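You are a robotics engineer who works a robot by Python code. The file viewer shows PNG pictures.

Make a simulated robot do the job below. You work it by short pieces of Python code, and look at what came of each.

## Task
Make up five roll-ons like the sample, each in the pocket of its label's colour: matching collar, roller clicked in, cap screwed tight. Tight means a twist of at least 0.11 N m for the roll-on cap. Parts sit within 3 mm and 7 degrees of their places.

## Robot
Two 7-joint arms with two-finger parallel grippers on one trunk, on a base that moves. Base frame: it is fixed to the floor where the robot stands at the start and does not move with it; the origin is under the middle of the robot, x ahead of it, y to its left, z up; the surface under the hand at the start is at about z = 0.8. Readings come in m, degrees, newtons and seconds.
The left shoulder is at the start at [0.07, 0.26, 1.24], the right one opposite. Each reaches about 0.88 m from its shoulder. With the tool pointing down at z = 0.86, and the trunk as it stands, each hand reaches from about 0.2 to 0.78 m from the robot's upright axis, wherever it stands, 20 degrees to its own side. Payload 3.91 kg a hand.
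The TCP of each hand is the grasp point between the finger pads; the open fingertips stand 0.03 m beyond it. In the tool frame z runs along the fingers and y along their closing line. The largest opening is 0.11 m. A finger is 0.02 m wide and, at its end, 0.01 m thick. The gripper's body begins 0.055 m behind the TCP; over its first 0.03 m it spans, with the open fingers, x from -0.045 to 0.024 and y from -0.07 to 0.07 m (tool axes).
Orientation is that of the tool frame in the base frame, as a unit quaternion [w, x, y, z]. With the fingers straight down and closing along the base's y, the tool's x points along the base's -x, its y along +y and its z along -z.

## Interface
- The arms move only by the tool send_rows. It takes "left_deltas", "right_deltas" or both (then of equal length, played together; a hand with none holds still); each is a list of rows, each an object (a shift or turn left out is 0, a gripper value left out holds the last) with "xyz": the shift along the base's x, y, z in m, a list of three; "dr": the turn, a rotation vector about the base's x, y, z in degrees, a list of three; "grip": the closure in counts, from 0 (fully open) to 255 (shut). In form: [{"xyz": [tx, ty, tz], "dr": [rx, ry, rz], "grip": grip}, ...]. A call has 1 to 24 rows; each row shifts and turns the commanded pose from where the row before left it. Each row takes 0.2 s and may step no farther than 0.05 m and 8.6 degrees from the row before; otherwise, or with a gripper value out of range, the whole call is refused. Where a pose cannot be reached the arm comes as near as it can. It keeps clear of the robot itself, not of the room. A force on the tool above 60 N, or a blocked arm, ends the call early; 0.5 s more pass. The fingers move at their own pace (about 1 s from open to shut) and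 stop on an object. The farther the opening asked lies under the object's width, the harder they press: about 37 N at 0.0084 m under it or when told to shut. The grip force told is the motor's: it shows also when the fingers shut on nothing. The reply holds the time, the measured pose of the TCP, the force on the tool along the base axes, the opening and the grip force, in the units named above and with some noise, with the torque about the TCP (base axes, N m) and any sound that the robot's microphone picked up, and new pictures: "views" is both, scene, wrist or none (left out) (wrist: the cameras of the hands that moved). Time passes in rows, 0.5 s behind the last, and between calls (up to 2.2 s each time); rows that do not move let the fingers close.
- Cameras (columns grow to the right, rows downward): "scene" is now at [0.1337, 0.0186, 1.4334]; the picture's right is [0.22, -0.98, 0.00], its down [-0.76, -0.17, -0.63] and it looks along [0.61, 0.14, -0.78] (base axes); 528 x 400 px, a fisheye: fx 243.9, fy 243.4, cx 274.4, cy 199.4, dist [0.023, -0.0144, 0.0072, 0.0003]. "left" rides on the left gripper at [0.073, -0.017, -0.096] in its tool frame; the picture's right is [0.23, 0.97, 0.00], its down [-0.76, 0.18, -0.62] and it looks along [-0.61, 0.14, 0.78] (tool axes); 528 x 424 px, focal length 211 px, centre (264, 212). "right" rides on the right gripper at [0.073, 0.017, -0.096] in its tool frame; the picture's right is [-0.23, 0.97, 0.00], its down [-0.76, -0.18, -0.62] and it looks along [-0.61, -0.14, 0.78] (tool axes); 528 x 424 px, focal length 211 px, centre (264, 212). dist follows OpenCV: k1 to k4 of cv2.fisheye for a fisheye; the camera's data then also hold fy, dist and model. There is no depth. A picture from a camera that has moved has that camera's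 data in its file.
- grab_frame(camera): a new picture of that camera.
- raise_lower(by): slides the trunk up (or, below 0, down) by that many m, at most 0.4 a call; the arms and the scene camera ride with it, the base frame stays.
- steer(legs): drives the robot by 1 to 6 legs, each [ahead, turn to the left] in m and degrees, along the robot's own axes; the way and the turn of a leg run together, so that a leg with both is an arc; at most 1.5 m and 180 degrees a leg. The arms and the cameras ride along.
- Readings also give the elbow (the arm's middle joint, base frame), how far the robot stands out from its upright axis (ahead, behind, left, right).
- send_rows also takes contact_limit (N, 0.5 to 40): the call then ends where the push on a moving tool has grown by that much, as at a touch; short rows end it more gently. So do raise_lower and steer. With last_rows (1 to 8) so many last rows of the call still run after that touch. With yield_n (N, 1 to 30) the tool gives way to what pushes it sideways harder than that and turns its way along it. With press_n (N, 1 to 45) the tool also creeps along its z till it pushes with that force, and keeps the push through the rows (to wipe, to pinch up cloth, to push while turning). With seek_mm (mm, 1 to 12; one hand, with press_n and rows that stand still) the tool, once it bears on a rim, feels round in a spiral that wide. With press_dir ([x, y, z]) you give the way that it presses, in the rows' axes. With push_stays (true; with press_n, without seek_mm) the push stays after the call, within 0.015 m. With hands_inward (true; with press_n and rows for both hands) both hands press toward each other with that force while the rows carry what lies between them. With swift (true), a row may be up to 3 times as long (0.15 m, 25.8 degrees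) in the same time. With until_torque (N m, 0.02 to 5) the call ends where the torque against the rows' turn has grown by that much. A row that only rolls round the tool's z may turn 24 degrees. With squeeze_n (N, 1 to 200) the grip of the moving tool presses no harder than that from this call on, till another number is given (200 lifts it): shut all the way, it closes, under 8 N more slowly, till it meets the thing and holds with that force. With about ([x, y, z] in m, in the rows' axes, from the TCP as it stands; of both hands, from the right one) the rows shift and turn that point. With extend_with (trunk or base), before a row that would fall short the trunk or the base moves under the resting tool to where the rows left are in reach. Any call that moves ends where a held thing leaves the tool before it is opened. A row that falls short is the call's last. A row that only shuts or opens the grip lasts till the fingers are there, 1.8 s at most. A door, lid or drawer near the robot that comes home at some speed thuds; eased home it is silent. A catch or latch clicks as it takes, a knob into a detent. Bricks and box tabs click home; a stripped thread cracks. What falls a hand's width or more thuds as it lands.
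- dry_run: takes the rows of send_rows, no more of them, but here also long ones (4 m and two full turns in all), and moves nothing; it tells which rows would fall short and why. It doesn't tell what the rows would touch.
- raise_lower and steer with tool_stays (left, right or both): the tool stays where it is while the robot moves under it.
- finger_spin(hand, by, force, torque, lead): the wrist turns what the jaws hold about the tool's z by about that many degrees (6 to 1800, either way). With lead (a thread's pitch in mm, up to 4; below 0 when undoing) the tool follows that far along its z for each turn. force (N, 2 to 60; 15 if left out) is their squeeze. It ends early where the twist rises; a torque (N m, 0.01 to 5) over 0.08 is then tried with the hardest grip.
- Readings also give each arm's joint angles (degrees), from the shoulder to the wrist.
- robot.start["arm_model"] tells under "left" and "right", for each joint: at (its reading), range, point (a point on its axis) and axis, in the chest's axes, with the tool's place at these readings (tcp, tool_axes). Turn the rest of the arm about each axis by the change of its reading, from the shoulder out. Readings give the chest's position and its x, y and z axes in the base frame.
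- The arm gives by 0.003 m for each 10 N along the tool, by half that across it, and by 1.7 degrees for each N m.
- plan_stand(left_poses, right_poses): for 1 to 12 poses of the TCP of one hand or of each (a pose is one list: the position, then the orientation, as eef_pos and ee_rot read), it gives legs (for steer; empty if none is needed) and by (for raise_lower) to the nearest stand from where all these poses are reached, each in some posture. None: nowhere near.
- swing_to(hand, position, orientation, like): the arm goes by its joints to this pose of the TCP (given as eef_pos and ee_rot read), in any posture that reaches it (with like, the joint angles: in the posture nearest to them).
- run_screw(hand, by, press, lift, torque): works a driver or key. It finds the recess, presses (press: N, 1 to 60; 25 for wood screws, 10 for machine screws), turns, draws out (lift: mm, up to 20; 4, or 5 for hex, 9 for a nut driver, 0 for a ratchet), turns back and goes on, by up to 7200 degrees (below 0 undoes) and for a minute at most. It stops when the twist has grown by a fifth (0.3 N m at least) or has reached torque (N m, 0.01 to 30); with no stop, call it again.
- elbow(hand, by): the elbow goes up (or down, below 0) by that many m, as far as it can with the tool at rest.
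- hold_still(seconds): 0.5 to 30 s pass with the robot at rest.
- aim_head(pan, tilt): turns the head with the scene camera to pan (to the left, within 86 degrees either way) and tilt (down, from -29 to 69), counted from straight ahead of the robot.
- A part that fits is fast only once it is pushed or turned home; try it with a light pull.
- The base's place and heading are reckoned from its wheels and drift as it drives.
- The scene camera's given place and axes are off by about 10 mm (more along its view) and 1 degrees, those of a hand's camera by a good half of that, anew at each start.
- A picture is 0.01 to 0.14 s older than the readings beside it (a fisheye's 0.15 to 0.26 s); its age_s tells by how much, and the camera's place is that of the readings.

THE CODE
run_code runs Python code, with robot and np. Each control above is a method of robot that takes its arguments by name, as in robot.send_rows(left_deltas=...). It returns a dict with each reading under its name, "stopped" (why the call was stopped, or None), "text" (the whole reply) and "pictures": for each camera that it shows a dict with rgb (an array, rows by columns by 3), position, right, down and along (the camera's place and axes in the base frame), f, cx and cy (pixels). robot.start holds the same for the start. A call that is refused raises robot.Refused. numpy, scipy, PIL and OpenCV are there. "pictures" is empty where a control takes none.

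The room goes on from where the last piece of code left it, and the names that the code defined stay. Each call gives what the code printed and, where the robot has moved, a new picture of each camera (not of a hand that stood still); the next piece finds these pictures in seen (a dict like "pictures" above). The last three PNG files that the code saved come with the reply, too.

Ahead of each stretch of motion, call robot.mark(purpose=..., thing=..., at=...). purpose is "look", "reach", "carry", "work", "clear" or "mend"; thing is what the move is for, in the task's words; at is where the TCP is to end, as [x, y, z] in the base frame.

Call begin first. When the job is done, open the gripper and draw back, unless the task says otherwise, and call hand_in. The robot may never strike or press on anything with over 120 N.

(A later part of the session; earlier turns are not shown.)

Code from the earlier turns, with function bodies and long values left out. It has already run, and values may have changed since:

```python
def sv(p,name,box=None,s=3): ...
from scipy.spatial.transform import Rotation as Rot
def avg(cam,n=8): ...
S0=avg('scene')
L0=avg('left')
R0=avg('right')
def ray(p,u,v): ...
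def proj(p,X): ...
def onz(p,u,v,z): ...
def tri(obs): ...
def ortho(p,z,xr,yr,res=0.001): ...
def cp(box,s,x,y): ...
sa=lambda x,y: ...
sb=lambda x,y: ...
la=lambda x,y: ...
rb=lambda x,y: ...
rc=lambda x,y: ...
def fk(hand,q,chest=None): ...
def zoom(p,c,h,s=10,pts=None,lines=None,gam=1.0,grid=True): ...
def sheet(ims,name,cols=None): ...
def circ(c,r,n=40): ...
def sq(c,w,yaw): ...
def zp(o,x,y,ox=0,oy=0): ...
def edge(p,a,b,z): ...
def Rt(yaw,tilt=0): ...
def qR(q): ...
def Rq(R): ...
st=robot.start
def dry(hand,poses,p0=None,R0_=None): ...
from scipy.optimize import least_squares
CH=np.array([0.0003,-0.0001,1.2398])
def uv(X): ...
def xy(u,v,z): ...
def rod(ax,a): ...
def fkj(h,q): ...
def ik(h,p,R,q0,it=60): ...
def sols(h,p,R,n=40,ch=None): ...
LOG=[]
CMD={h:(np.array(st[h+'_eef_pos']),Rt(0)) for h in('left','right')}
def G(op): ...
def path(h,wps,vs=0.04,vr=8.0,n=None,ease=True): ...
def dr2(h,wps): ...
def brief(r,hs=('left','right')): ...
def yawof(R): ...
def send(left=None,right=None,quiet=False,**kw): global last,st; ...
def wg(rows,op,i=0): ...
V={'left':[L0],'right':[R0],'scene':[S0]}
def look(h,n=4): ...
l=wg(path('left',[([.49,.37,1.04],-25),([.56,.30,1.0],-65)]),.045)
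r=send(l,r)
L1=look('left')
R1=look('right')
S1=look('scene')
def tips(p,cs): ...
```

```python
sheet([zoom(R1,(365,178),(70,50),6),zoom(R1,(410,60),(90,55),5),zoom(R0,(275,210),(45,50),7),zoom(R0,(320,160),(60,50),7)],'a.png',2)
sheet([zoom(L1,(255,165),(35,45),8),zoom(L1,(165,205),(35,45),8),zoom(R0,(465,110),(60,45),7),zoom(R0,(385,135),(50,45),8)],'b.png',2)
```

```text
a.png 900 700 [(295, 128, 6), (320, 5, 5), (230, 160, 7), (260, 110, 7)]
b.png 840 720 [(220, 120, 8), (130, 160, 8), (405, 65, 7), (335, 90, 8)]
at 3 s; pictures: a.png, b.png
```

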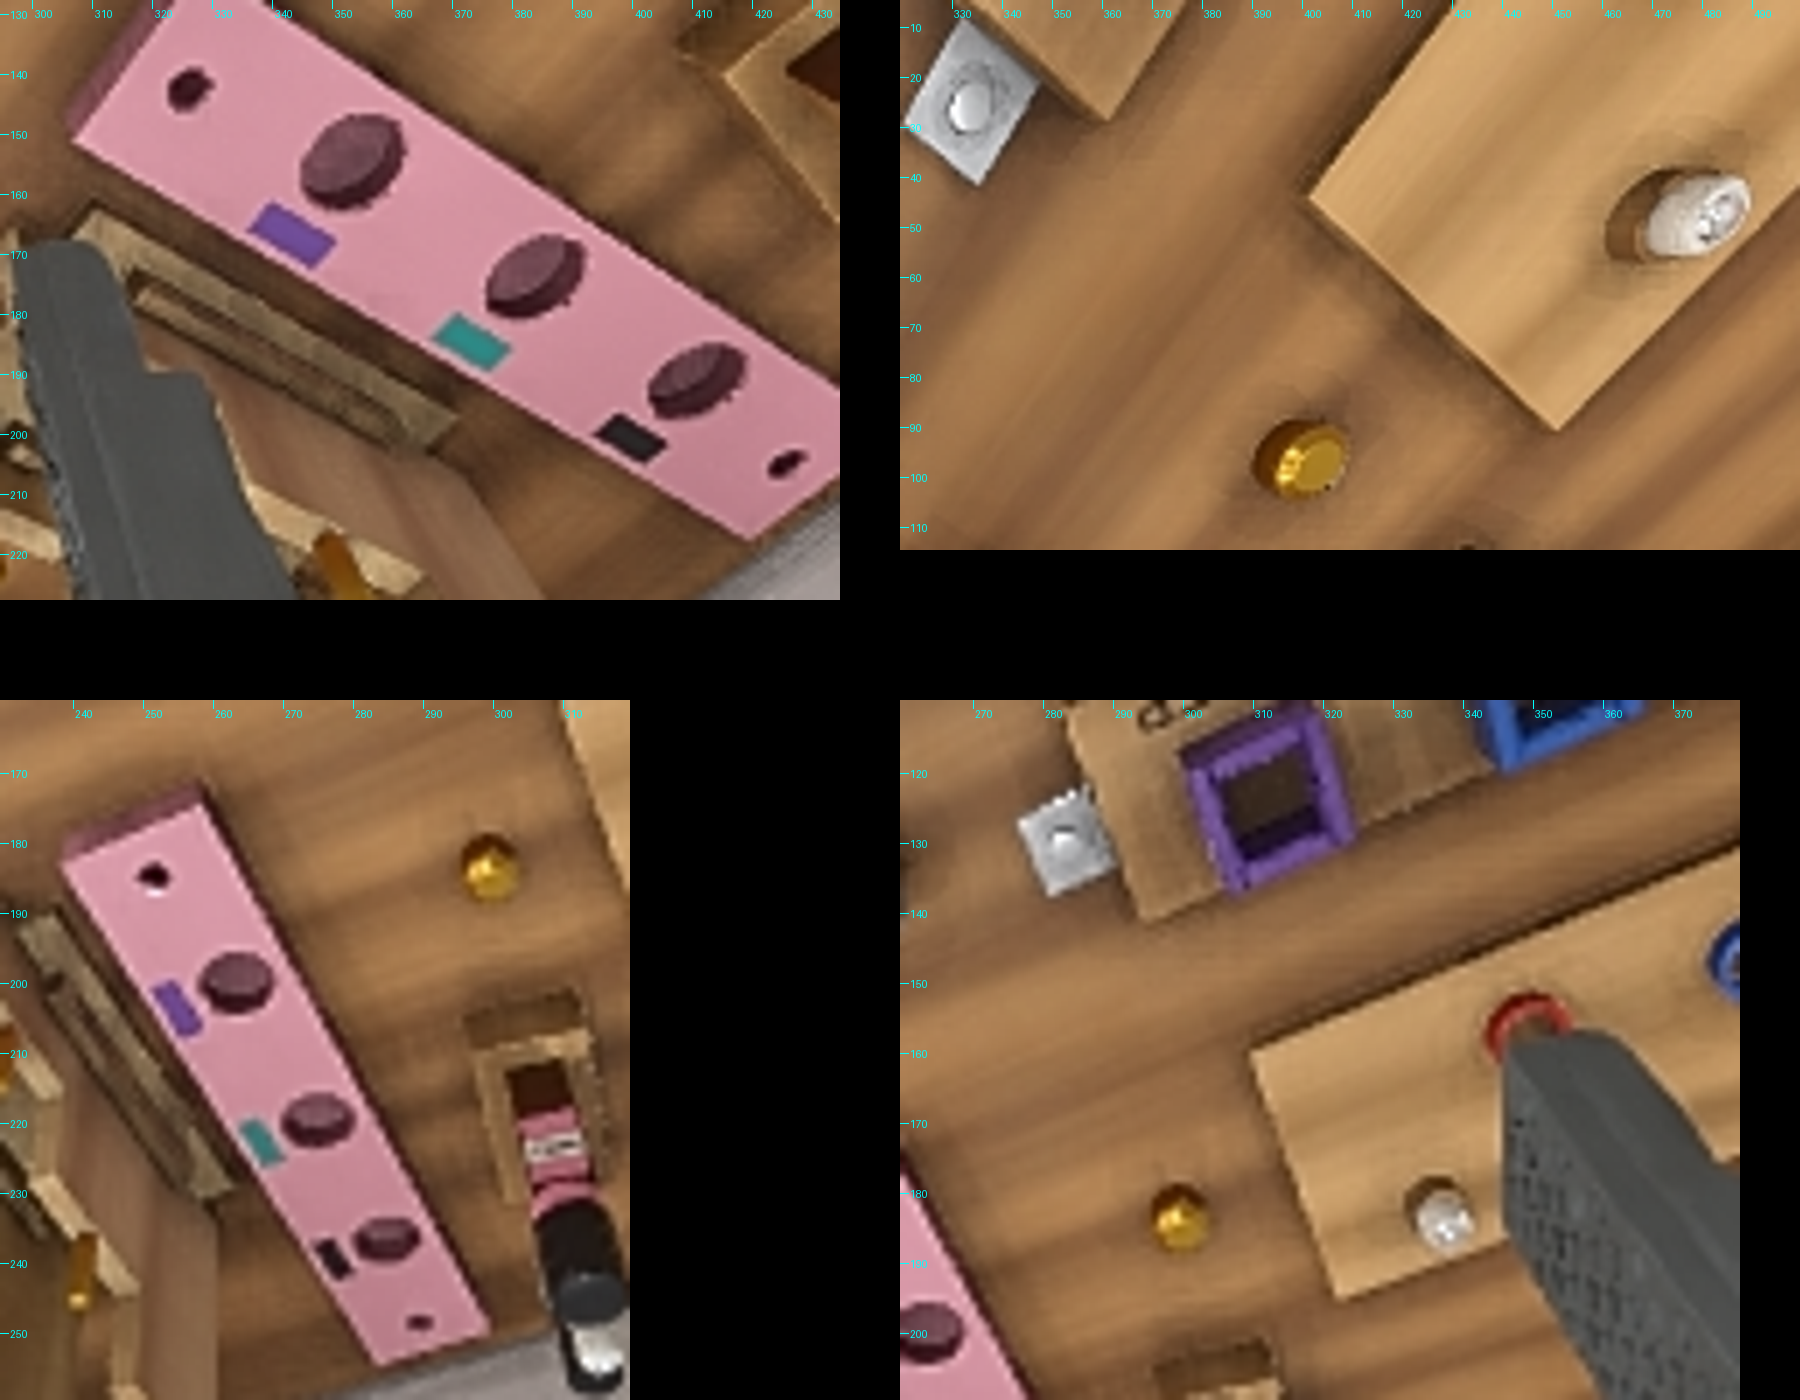

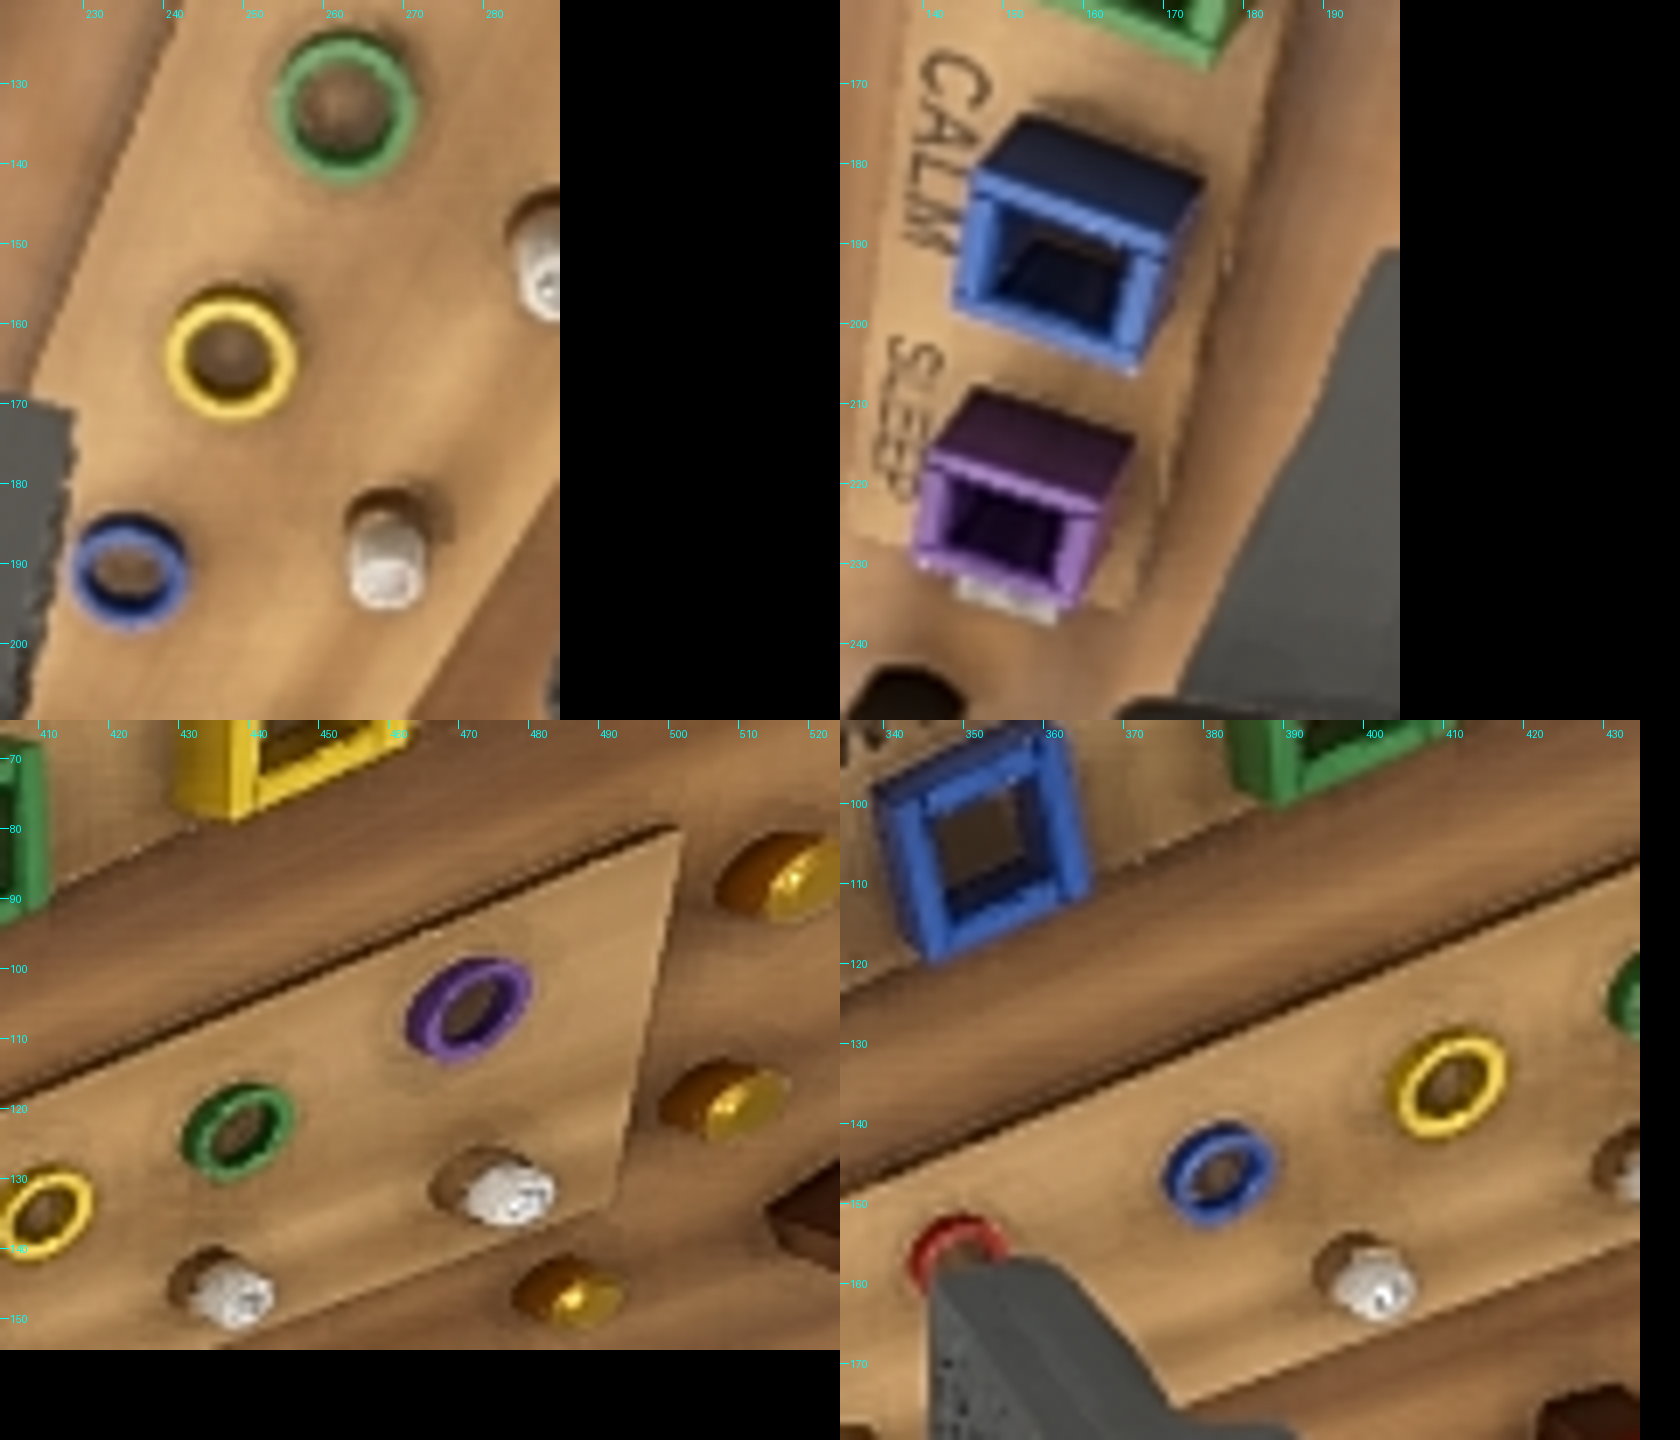

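```python
def camR(p): return np.stack([p['right'],p['down'],p['along']],1)
for h in('left','right'):
    for p,s in zip(V[h],[robot.start,LOG[0]]):
        R=qR(s[h+'_ee_rot']).as_matrix();t=np.array(s[h+'_eef_pos'])
        print(h,R.T@(p['position']-t),(R.T@camR(p)).T.ravel())
        pf,Rf,_,_=fkj(h,s[h+'_joint angles']);print('   fk',pf+CH,t, Rf.T@(p['position']-pf-CH),(Rf.T@camR(p)).T.ravel())
print(CMD['left'][0],CMD['right'][0])
for h in('left','right'): print(seen[h]['position'],V[h][1]['position'],seen[h]['right'],V[h][1]['right'])
```

```text
left [ 0.073  -0.0164 -0.0964] [ 0.228   0.9737  0.0007 -0.7617  0.1787 -0.6227 -0.6064  0.1414  0.7825]
   fk [0.4623 0.4322 1.0657] [0.462  0.4325 1.0651] [ 0.0733 -0.0164 -0.0958] [ 0.2282  0.9736 -0.0016 -0.7618  0.1774 -0.623  -0.6061  0.1434  0.7823]
left [ 0.0742 -0.0173 -0.0967] [ 0.2278  0.9738  0.0019 -0.7616  0.1794 -0.6227 -0.6068  0.1404  0.7824]
   fk [0.5601 0.2998 1.0006] [0.5601 0.2998 1.    ] [ 0.0742 -0.0171 -0.0961] [ 0.2244  0.9746  0.0007 -0.762   0.1759 -0.6231 -0.6075  0.1393  0.7821]
right [ 0.0727  0.0174 -0.0957] [-0.2248  0.9745 -0.0021 -0.7615 -0.177  -0.6235 -0.6079 -0.1385  0.7818]
   fk [ 0.4564 -0.0191  1.1267] [ 0.4555 -0.02    1.1267] [ 0.0735  0.0166 -0.0958] [-0.2271  0.9739 -0.0021 -0.7613 -0.1789 -0.6231 -0.6071 -0.1399  0.7821]
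right [ 0.0739  0.0152 -0.0964] [-0.2262  0.9741  0.0015 -0.7608 -0.1757 -0.6249 -0.6084 -0.1426  0.7807]
   fk [ 0.5215 -0.1203  1.0308] [ 0.5216 -0.1199  1.0315] [ 0.0739  0.0154 -0.0973] [-0.2254  0.9743  0.0001 -0.7621 -0.1762 -0.6231 -0.607  -0.1406  0.7822]
[0.56 0.3  1.  ] [ 0.52 -0.12  1.03]
[0.5127 0.3594 1.0967] [0.5127 0.3594 1.0967] [0.7873 0.6167 0.0044] [0.7873 0.6167 0.0044]
[ 0.47   -0.0654  1.1282] [ 0.47   -0.0654  1.1282] [ 0.743   0.6693 -0.0018] [ 0.743   0.6693 -0.0018]
at 3 s; pictures: none, as the robot has not moved
```

```python
def nomR(sg):
    r=np.array([0.2267*sg,0.974,0]);r/=np.linalg.norm(r);a=np.array([-0.607,0.1413*sg,0.782]);a-=r*(a@r);a/=np.linalg.norm(a);return np.stack([r,np.cross(a,r),a],1)
NOM={'left':(np.array([0.0734,-0.0166,-0.096]),nomR(1)),'right':(np.array([0.0734,0.0166,-0.096]),nomR(-1))}
def toolpose(h,p):
    t,M=NOM[h];R=Rot.from_matrix(camR(p)@M.T).as_matrix();return p['position']-R@t,R
CAL={'left':np.zeros(6),'right':np.zeros(6)};DV={}
def mount(h,c=None):
    c=CAL[h] if c is None else c;t,M=NOM[h];return t+c[:3],Rot.from_rotvec(c[3:]).as_matrix()@M
def mk(p,pos,R): q=dict(p);q['position']=pos;q['right'],q['down'],q['along']=R.T;return q
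def C(h,i=-1,c=None,dv=None):
    i=i%len(V[h]);p=V[h][i];T,R=toolpose(h,p);t,M=mount(h,c)
    dv=DV.get((h,i),np.zeros(6)) if dv is None else dv
    T=T+dv[:3];R=Rot.from_rotvec(dv[3:]).as_matrix()@R
    q=mk(p,T+R@t,R@M);q['T']=T;q['R']=R;return q
def CT(h,i=-1,c=None):
    t,M=mount(h,c);return mk(V[h][i],t,M)
OBS=[];FOB=[]
def add(h,i,o,off,pts,sig=.35):
    for n,(x,y) in pts.items(): OBS.append((n,h,i,zp(o,x,y,*off),sig))
def addf(h,o,off,op,sy,pts):
    for sx,(x,y) in pts.items(): FOB.append((h,op,sy,sx,zp(o,x,y,*off)))
addf('left',(150,153,16),(0,0),.110,-1,{1:(468,120),-1:(478,522)});addf('left',(320,188,16),(704,0),.110,1,{1:(1012,93),-1:(843,420)})
addf('left',(200,162,16),(0,704),.045,-1,{1:(474,852)});addf('left',(276,178,16),(704,704),.045,1,{1:(1022,815),-1:(893,1165)})
addf('right',(164,186,16),(0,0),.110,-1,{1:(375,118),-1:(548,440)});addf('right',(333,150,16),(704,0),.110,1,{1:(918,148),-1:(916,560)})
addf('right',(206,176,16),(0,704),.045,-1,{1:(380,830),-1:(512,1170)});addf('right',(282,161,16),(704,704),.045,1,{1:(945,852)})
add('left',1,(260,20,7),(0,700),dict(trFL=(122,797),trBL=(645,1136),cpurple=(112,1190)))
add('left',1,(320,145,7),(700,700),dict(yh=(1162,990),ygreen=(1058,1176),yBL=(1310,976),yFL=(1137,885)))
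add('left',1,(220,120,8),(0,0),dict(cgreen=(345,108),cyellow=(231,353),cblue=(131,571)))
add('left',1,(150,0,7),(0,0),dict(prFR=(146,207),prBR=(401,349)),.5)
add('left',1,(125,95,7),(700,0),dict(pyFR=(935,73),pyBR=(1146,168),pgFR=(877,441),pgBR=(1057,517)),.5)
add('left',1,(130,160,8),(840,0),dict(pbFR=(951,306),pbBR=(1137,373)),.5)
add('left',0,(145,125,7),(0,490),dict(trFL=(567,582),trBL=(600,936),cpurple=(384,675)))
add('left',0,(125,190,7),(840,490),dict(yh=(1348,838),ygreen=(1211,871),yBL=(1413,894),yFL=(1392,788)))
add('left',0,(5,125,7),(0,980),dict(trFR=(124,1051),trBR=(366,1406),cred=(491,1169),cblue=(756,1191)))
add('left',0,(0,40,5),(0,0),dict(cyellow=(713,577)))
add('left',0,(115,50,7),(0,0),dict(prFR=(479,161),prBR=(517,369),pyFR=(89,153),pyBR=(157,364)),.5)
add('left',0,(15,50,7),(840,0),dict(pgFR=(1246,148),pgBR=(1338,355),pbFR=(857,142),pbBR=(978,349)),.5)
add('right',1,(295,128,6),(0,0),dict(kh1=(190,89),kh2=(787,463),kpur=(291,236),kteal=(472,342),kblk=(631,437),kb1=(352,161),kb2=(535,276),kb3=(697,380),kBR=(750,541),kFR=(73,141)))
add('right',1,(320,5,5),(900,0),dict(trFR=(1309,198),trBR=(1557,431),brk=(979,185),bdBR=(1108,121)))
add('right',0,(230,160,7),(0,700),dict(kh1=(153,876),kh2=(419,1322),kpur=(177,1008),kteal=(262,1143),kblk=(334,1259),kb1=(236,982),kb2=(318,1119),kb3=(387,1238),kBR=(378,1366),kFR=(61,866)))
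add('right',0,(260,110,7),(900,700),dict(trFR=(1250,1053),trBR=(1340,1300),brk=(1052,897),bdBR=(1145,922)))
add('right',0,(405,65,7),(0,720),dict(cpurple=(468,1009),cgreen=(238,1131),trFL=(681,832),trBL=(611,1203)),.5)
add('right',0,(335,90,8),(840,720),dict(cblue=(1220,1174),cyellow=(1449,1084),pbBR=(934,966)),.5)
PT={};FG=np.array([0.009,0.03,0.0])
def BA(verbose=True):
    global FG
    names=sorted({o[0] for o in OBS if sum(1 for q in OBS if q[0]==o[0])>1});obs=[o for o in OBS if o[0] in names]
    vs=sorted({(o[1],o[2]) for o in obs})
    for n in names:
        if n not in PT: PT[n]=tri([(C(o[1],o[2]),)+tuple(o[3]) for o in obs if o[0]==n])[0]
    x0=np.r_[CAL['left'],CAL['right'],FG,np.zeros(6*len(vs)),np.concatenate([PT[n] for n in names])]
    def un(x): return {'left':x[:6],'right':x[6:12]},x[12:15],dict(zip(vs,x[15:15+6*len(vs)].reshape(-1,6))),dict(zip(names,x[15+6*len(vs):].reshape(-1,3)))
    def f(x,parts=False):
        cal,fg,dv,pt=un(x);cs={v:C(v[0],v[1],cal[v[0]],dv[v]) for v in vs};ct={h:CT(h,0,cal[h]) for h in cal}
        a=np.array([(proj(cs[o[1],o[2]],pt[o[0]])-o[3])/o[4] for o in obs])
        b=np.array([(proj(ct[h],[sx*fg[0],sy*(op/2+fg[2]),fg[1]])-q)/.4 for h,op,sy,sx,q in FOB])
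        c=np.concatenate([cal[h]/np.r_[[.005]*3,[.01]*3] for h in cal]+[dv[v]/np.r_[[.0003]*3,[.0012]*3] for v in vs]+[(fg-[.009,.03,0])/[.003,.002,.001]])
        if parts:return a,b,c
        return np.r_[a.ravel(),b.ravel(),c]
    s=least_squares(f,x0,x_scale=1e-3,loss='soft_l1',f_scale=2);cal,FG,dv,pt=un(s.x);CAL.update(cal);DV.update(dv);PT.update(pt)
    sd=np.sqrt(np.diag(np.linalg.inv(s.jac.T@s.jac)));a,b,c=f(s.x,True)
    for k,h in enumerate(cal): print(h,np.round(cal[h][:3]*1e3,2),np.round(np.degrees(cal[h][3:]),2),'sd',np.round(sd[6*k:6*k+3]*1e3,2),np.round(np.degrees(sd[6*k+3:6*k+6]),2))
    print('finger',FG,'rms',np.sqrt((a**2).mean()),np.sqrt((b**2).mean()))
    if verbose:
        for v in vs: print(v,np.round(dv[v][:3]*1e3,2),np.round(np.degrees(dv[v][3:]),2))
        for n in names: print(n,pt[n],uv(pt[n]))
    for o,r in zip(obs,a):
        if np.abs(r).max()>2: print('  big',o[:3],r*o[4])
BA()
```

```text
left [ 5.72  1.83 -0.94] [0.27 0.12 0.15] sd [0.64 0.48 1.82] [0.14 0.16 0.13]
right [ 5.25  0.89 -1.59] [-0.08 -0.02  0.14] sd [0.64 0.44 1.83] [0.13 0.16 0.11]
finger [0.0096 0.0304 0.0009] rms 0.3387858103060899 0.6845771415319328
('left', 0) [-0.14  0.06  0.05] [ 0.02  0.02 -0.01]
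('left', 1) [ 0.1  -0.14 -0.15] [-0.02 -0.01 -0.02]
('right', 0) [ 0.   -0.15  0.16] [-0.03 -0.04 -0.01]
('right', 1) [ 0.04  0.24 -0.05] [0.04 0.02 0.01]
bdBR [0.5398 0.0239 0.8086] [ 0.5321 -0.0935]
brk [ 0.5289 -0.0012  0.8004] [ 0.5161 -0.1156]
cblue [0.5892 0.1932 0.8118] [0.6171 0.061 ]
cgreen [0.5672 0.2916 0.8117] [0.6169 0.1619]
cpurple [0.5483 0.3409 0.8116] [0.609  0.2142]
cyellow [0.5776 0.2442 0.8127] [0.6168 0.1134]
kBR [ 0.8637 -0.0558  0.8177] [ 0.8311 -0.2414]
kFR [ 0.6019 -0.1131  0.8149] [ 0.5632 -0.2407]
kb1 [ 0.6593 -0.0684  0.8157] [ 0.6289 -0.2095]
kb2 [ 0.726  -0.0536  0.8154] [ 0.6972 -0.2094]
kb3 [ 0.7899 -0.0393  0.8182] [ 0.7626 -0.2093]
kblk [ 0.7988 -0.0619  0.815 ] [ 0.7665 -0.2333]
kh1 [ 0.6132 -0.0848  0.8147] [ 0.5803 -0.2155]
kh2 [ 0.8394 -0.0347  0.8188] [ 0.812  -0.2156]
kpur [ 0.6699 -0.0922  0.8088] [ 0.6341 -0.235 ]
kteal [ 0.7348 -0.0765  0.8124] [ 0.7008 -0.2338]
pbBR [0.514  0.1165 0.8332] [0.527  0.0025]
pbFR [0.4798 0.1116 0.8353] [0.4926 0.0052]
pgBR [0.4982 0.1885 0.8362] [0.5271 0.0762]
pgFR [0.4648 0.1808 0.8344] [0.4929 0.0759]
prBR [0.4693 0.3275 0.8325] [0.5291 0.2182]
prFR [0.4348 0.3201 0.8327] [0.4938 0.2184]
pyBR [0.4837 0.2578 0.8359] [0.5281 0.147 ]
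pyFR [0.4499 0.2491 0.8331] [0.4932 0.1458]
trBL [0.6146 0.402  0.8069] [0.687  0.2594]
trBR [0.6852 0.07   0.8067] [ 0.6841 -0.0799]
trFL [0.5173 0.3813 0.8058] [0.5876 0.2603]
trFR [0.5888 0.0492 0.8057] [ 0.5855 -0.0794]
yBL [0.7895 0.3678 0.8148] [0.8504 0.1882]
yFL [0.7424 0.3572 0.8117] [0.8021 0.188 ]
ygreen [0.7967 0.2993 0.8123] [0.8426 0.1197]
yh [0.7654 0.3457 0.8165] [0.822  0.1718]
at 3 s; pictures: none, as the robot has not moved
```

```python
sv_=(dict(CAL),dict(DV),dict(PT),FG.copy(),list(FOB))
FOB=[sv_[4][0]]; BA(False)
CAL,DV,PT,FG,FOB=dict(sv_[0]),dict(sv_[1]),dict(sv_[2]),sv_[3].copy(),list(sv_[4])
for h in('left','right'):
    def f(x): 
        ct=CT(h,0,x[:6]);return np.r_[np.array([(proj(ct,[sx*x[6],sy*(op/2+x[7]),.03])-q)/.4 for hh,op,sy,sx,q in FOB if hh==h]).ravel(),x[3:6]/.01,x[7]/.001]
    s=least_squares(f,np.r_[np.zeros(6),.01,0],x_scale=1e-3);print(h,s.x*np.r_[[1e3]*3,[57.3]*3,1e3,1e3],np.round(s.fun*.4,1))
```

```text
left [5.52 2.56 0.43] [0.31 0.05 0.3 ] sd [1.52 1.42 2.9 ] [0.19 0.23 0.32]
right [ 6.07  2.18 -2.94] [ 0.16 -0.06  0.26] sd [2.39 2.09 3.51] [0.25 0.3  0.21]
finger [ 0.0103  0.0304 -0.0001] rms 0.29249414248195854 0.033069040006453256
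left [ 5.1799  1.8838 -0.4563  0.3329  0.1008  0.0306  9.5812  0.4804] [-0.   0.1 -0.1  0.1  0.2  0.1 -0.3  0.1  0.1 -0.1  0.1 -0.   0.  -0.3  0.2  0.1  0.   0.2]
right [ 5.5672  0.6065 -2.9506 -0.1975  0.0658  0.1036  9.6796  1.2292] [-0.2 -0.3  0.1 -0.2  0.1  0.4  0.  -0.4  0.   0.2  0.2  0.5 -0.2 -0.2 -0.1  0.   0.1  0.5]
at 3 s; pictures: none, as the robot has not moved
```

```python
print(tri([(C('left',1),)+zp((320,145,7),901,1128,700,700),(C('left',0),)+zp((154,200,16),945,568,704,0),(C('right',0),)+zp((416,164,16),578,1245,0,704)]))
def bottle_lines(c,yaw,z0,w=.02,hb=.063,hn=.083,rn=.0072):
    a=sq([c[0],c[1],z0],w,yaw);b=sq([c[0],c[1],z0+hb],w,yaw)
    return [a,b,circ([c[0],c[1],z0+hn],rn)]+[[a[i],b[i]] for i in range(4)]
sheet([zoom(C('left',1),(436,38),(44,26),16,gam=.6),zoom(C('left',1),(340,188),(44,26),16,gam=.6)],'a.png',1)
sheet([zoom(C('right',1),(244,197),(22,26),20,gam=.6),zoom(C('right',1),(266,167),(22,26),20,gam=.6)],'b.png',2)
```

```text
(array([0.6944, 0.3056, 0.8814]), [array([ 0.1, -1. ]), array([-0.5,  0.2]), array([-0.1,  0.2])])
a.png 1408 832 [(392, 12, 16), (296, 162, 16)]
b.png 880 1040 [(222, 171, 20), (244, 141, 20)]
at 3 s; pictures: a.png, b.png
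```

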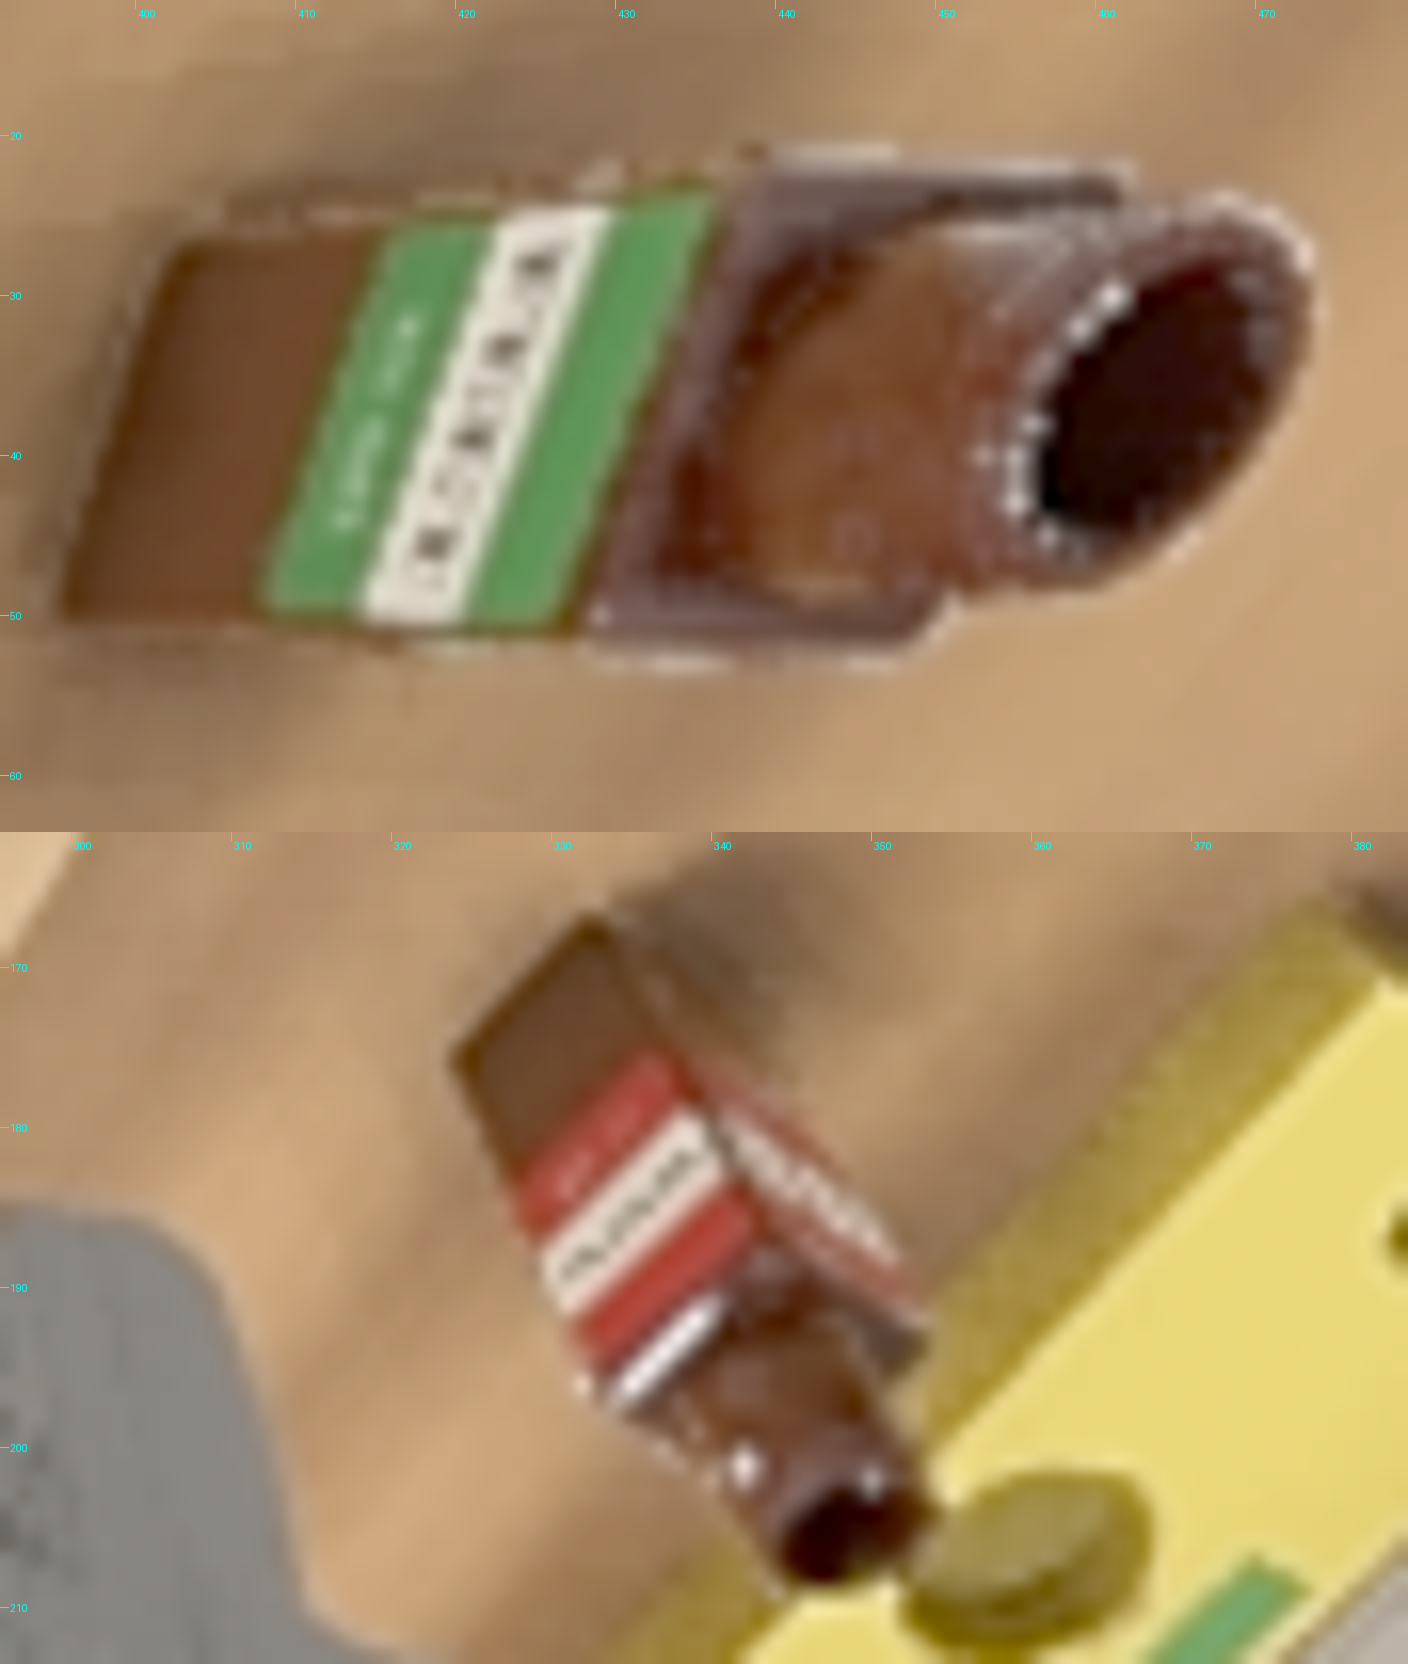

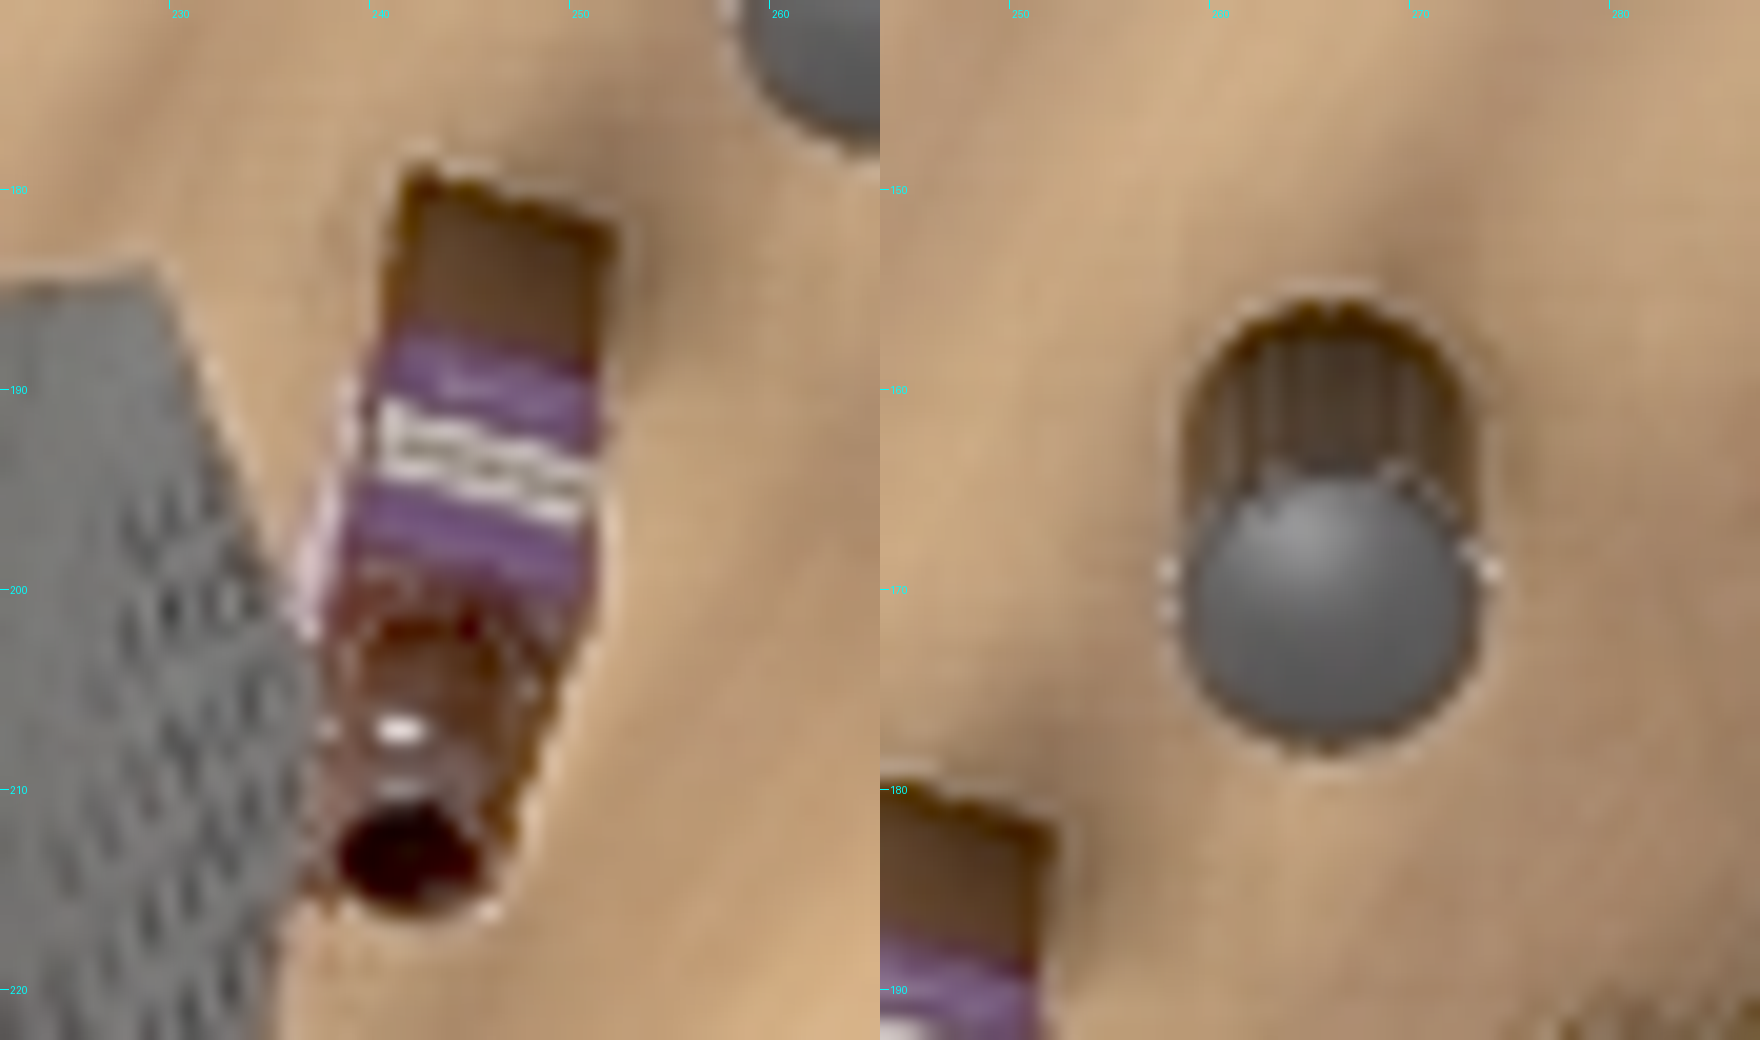

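```python
l0,l1,r0,r1=C('left',0),C('left',1),C('right',0),C('right',1)
o=(392,12,16)
print('green mouth',tri([(l1,)+zp(o,1158,395),(l0,)+zp((238,189,16),338,595)]))
print('green corner',tri([(l1,)+zp(o,58,622),(l0,)+zp((238,189,16),252,140)]),tri([(l1,)+zp(o,170,240),(l0,)+zp((238,189,16),392,88)]))
for z in(.797,.8): print('green',edge(l1,zp(o,58,622),zp(o,170,240),z))
print('  label',edge(l1,zp(o,355,622),zp(o,503,208),.840),edge(l1,zp(o,462,625),zp(o,615,203),.848))
o=(296,162,16)
print('red',edge(l1,zp(o,447,1062,0,832),zp(o,595,908,0,832),.8),edge(l1,zp(o,535,1270,0,832),zp(o,688,1108,0,832),.84))
o=(222,171,20)
print('purple',edge(r1,zp(o,402,160),zp(o,622,228),.8),edge(r1,zp(o,382,398),zp(o,597,468),.84),onz(r1,*zp(o,410,858),.882))
print(tri([(r1,)+zp(o,402,160),(r0,)+zp((160,165,16),1112,860,704,704)]),tri([(r1,)+zp(o,622,228),(r0,)+zp((160,165,16),1222,958,704,704)]))
print('capC',tri([(r1,)+zp((244,141,20),1332,612,880,0),(r0,)+rc(933,352)[1:]]))
print('pin',tri([(r1,)+cp((0,0),2.5,733,560),(r0,)+rc(932,565)[1:]]),tri([(r1,)+cp((0,0),2.5,691,521),(r0,)+rc(903,487)[1:]]))
```

```text
green mouth (array([0.6314, 0.4649, 0.8833]), [array([-0.7,  0.1]), array([0.1, 0.2])])
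green corner (array([0.6309, 0.4515, 0.7992]), [array([-0.5,  0.1]), array([0.1, 0.2])]) (array([0.6181, 0.4672, 0.8   ]), [array([-0.3,  0.1]), array([0.1, 0.1])])
green (array([0.6336, 0.4669, 0.797 ]), np.float64(0.020306755667630495), np.float64(38.83921855502757))
green (array([0.6324, 0.4659, 0.8   ]), np.float64(0.020104012430626834), np.float64(38.839218555027365))
  label (array([0.6309, 0.4643, 0.84  ]), np.float64(0.018774137995828596), np.float64(37.32682679786763)) (array([0.6321, 0.4653, 0.848 ]), np.float64(0.018536972756375253), np.float64(38.098776548535795))
red (array([0.6956, 0.3055, 0.8   ]), np.float64(0.020064876240008106), np.float64(3.6519069437431075)) (array([0.6933, 0.3056, 0.84  ]), np.float64(0.019285317243605837), np.float64(6.358473821353865))
purple (array([ 0.5739, -0.2318,  0.8   ]), np.float64(0.020444551982798775), np.float64(-67.83331586390568)) (array([ 0.5733, -0.2299,  0.84  ]), np.float64(0.018451991265881842), np.float64(-69.64311908429238)) [ 0.5744 -0.2318  0.882 ]
(array([ 0.5602, -0.2253,  0.8013]), [array([ 0.1, -0.1]), array([-0.1,  0. ])]) (array([ 0.5813, -0.2206,  0.7949]), [array([ 0.1, -0.1]), array([-0.1,  0. ])])
capC (array([ 0.5786, -0.1804,  0.8135]), [array([ 0.5, -0.3]), array([-0.4, -0. ])])
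pin (array([ 0.6993, -0.2329,  0.8096]), [array([ 0.4, -0.2]), array([-0.3,  0. ])]) (array([ 0.6342, -0.2153,  0.8312]), [array([ 0.5, -0.4]), array([-0.5,  0.1])])
at 3 s; pictures: none, as the robot has not moved
```

```python
l=path('left',[([.66,.305,.96],-80),([.695,.3055,.93],-84)])
r=path('right',[([.565,-.215,.965],-62),([.574,-.2315,.93],-68)])
send(l,r)
look('left');look('right');S2=look('scene')
for h in('left','right'): c=C(h);print(h,c['T'],CMD[h][0],yawof(Rot.from_matrix(c['R'])),c['R'][:,2])
sheet([zoom(C('left'),(260,170),(50,60),9,gam=.6,lines=bottle_lines([.695,.3055],6,.8)),zoom(C('right'),(264,170),(50,60),9,gam=.6,lines=bottle_lines([.574,-.2315],-68,.8))],'a.png')
sv(C('right'),'b.png',(0,0,528,300),3);sv(S2,'c.png',(280,100,500,270),6)
```

```text
t=4.8 stopped=None
 left: p=[0.6952, 0.3048, 0.9294] yaw=-84.1 F=[1.0, 0.0, 0.6] T=[-0.01, -0.01, 0.01] op=0.0449 gf=0.0 q=[94.6, -2.1, 136.2, 37.4, 61.7, 38.1, 142.6]
 right: p=[0.5742, -0.2313, 0.9308] yaw=-67.8 F=[-0.5, -0.2, 0.3] T=[0.0, 0.02, -0.01] op=0.0453 gf=0.1 q=[100.6, 24.2, -120.3, 87.6, -64.3, 10.8, -138.9]
 left joints allow a turn about the tool's z of: [330.0, -40.0]
 right joints allow a turn about the tool's z of: [310.0, -40.0]
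left view 2
right view 2
scene view 2
left [0.6948 0.3046 0.9292] [0.695  0.3055 0.93  ] -84.071818369661 [-0.0004 -0.0027 -1.    ]
right [ 0.5746 -0.2338  0.9322] [ 0.574  -0.2315  0.93  ] -67.91060100063828 [ 0.0011  0.0027 -1.    ]
a.png 900 1080 [(210, 110, 9), (214, 110, 9)]
at 5 s; pictures: scene, right, left, a.png, b.png, c.png
```

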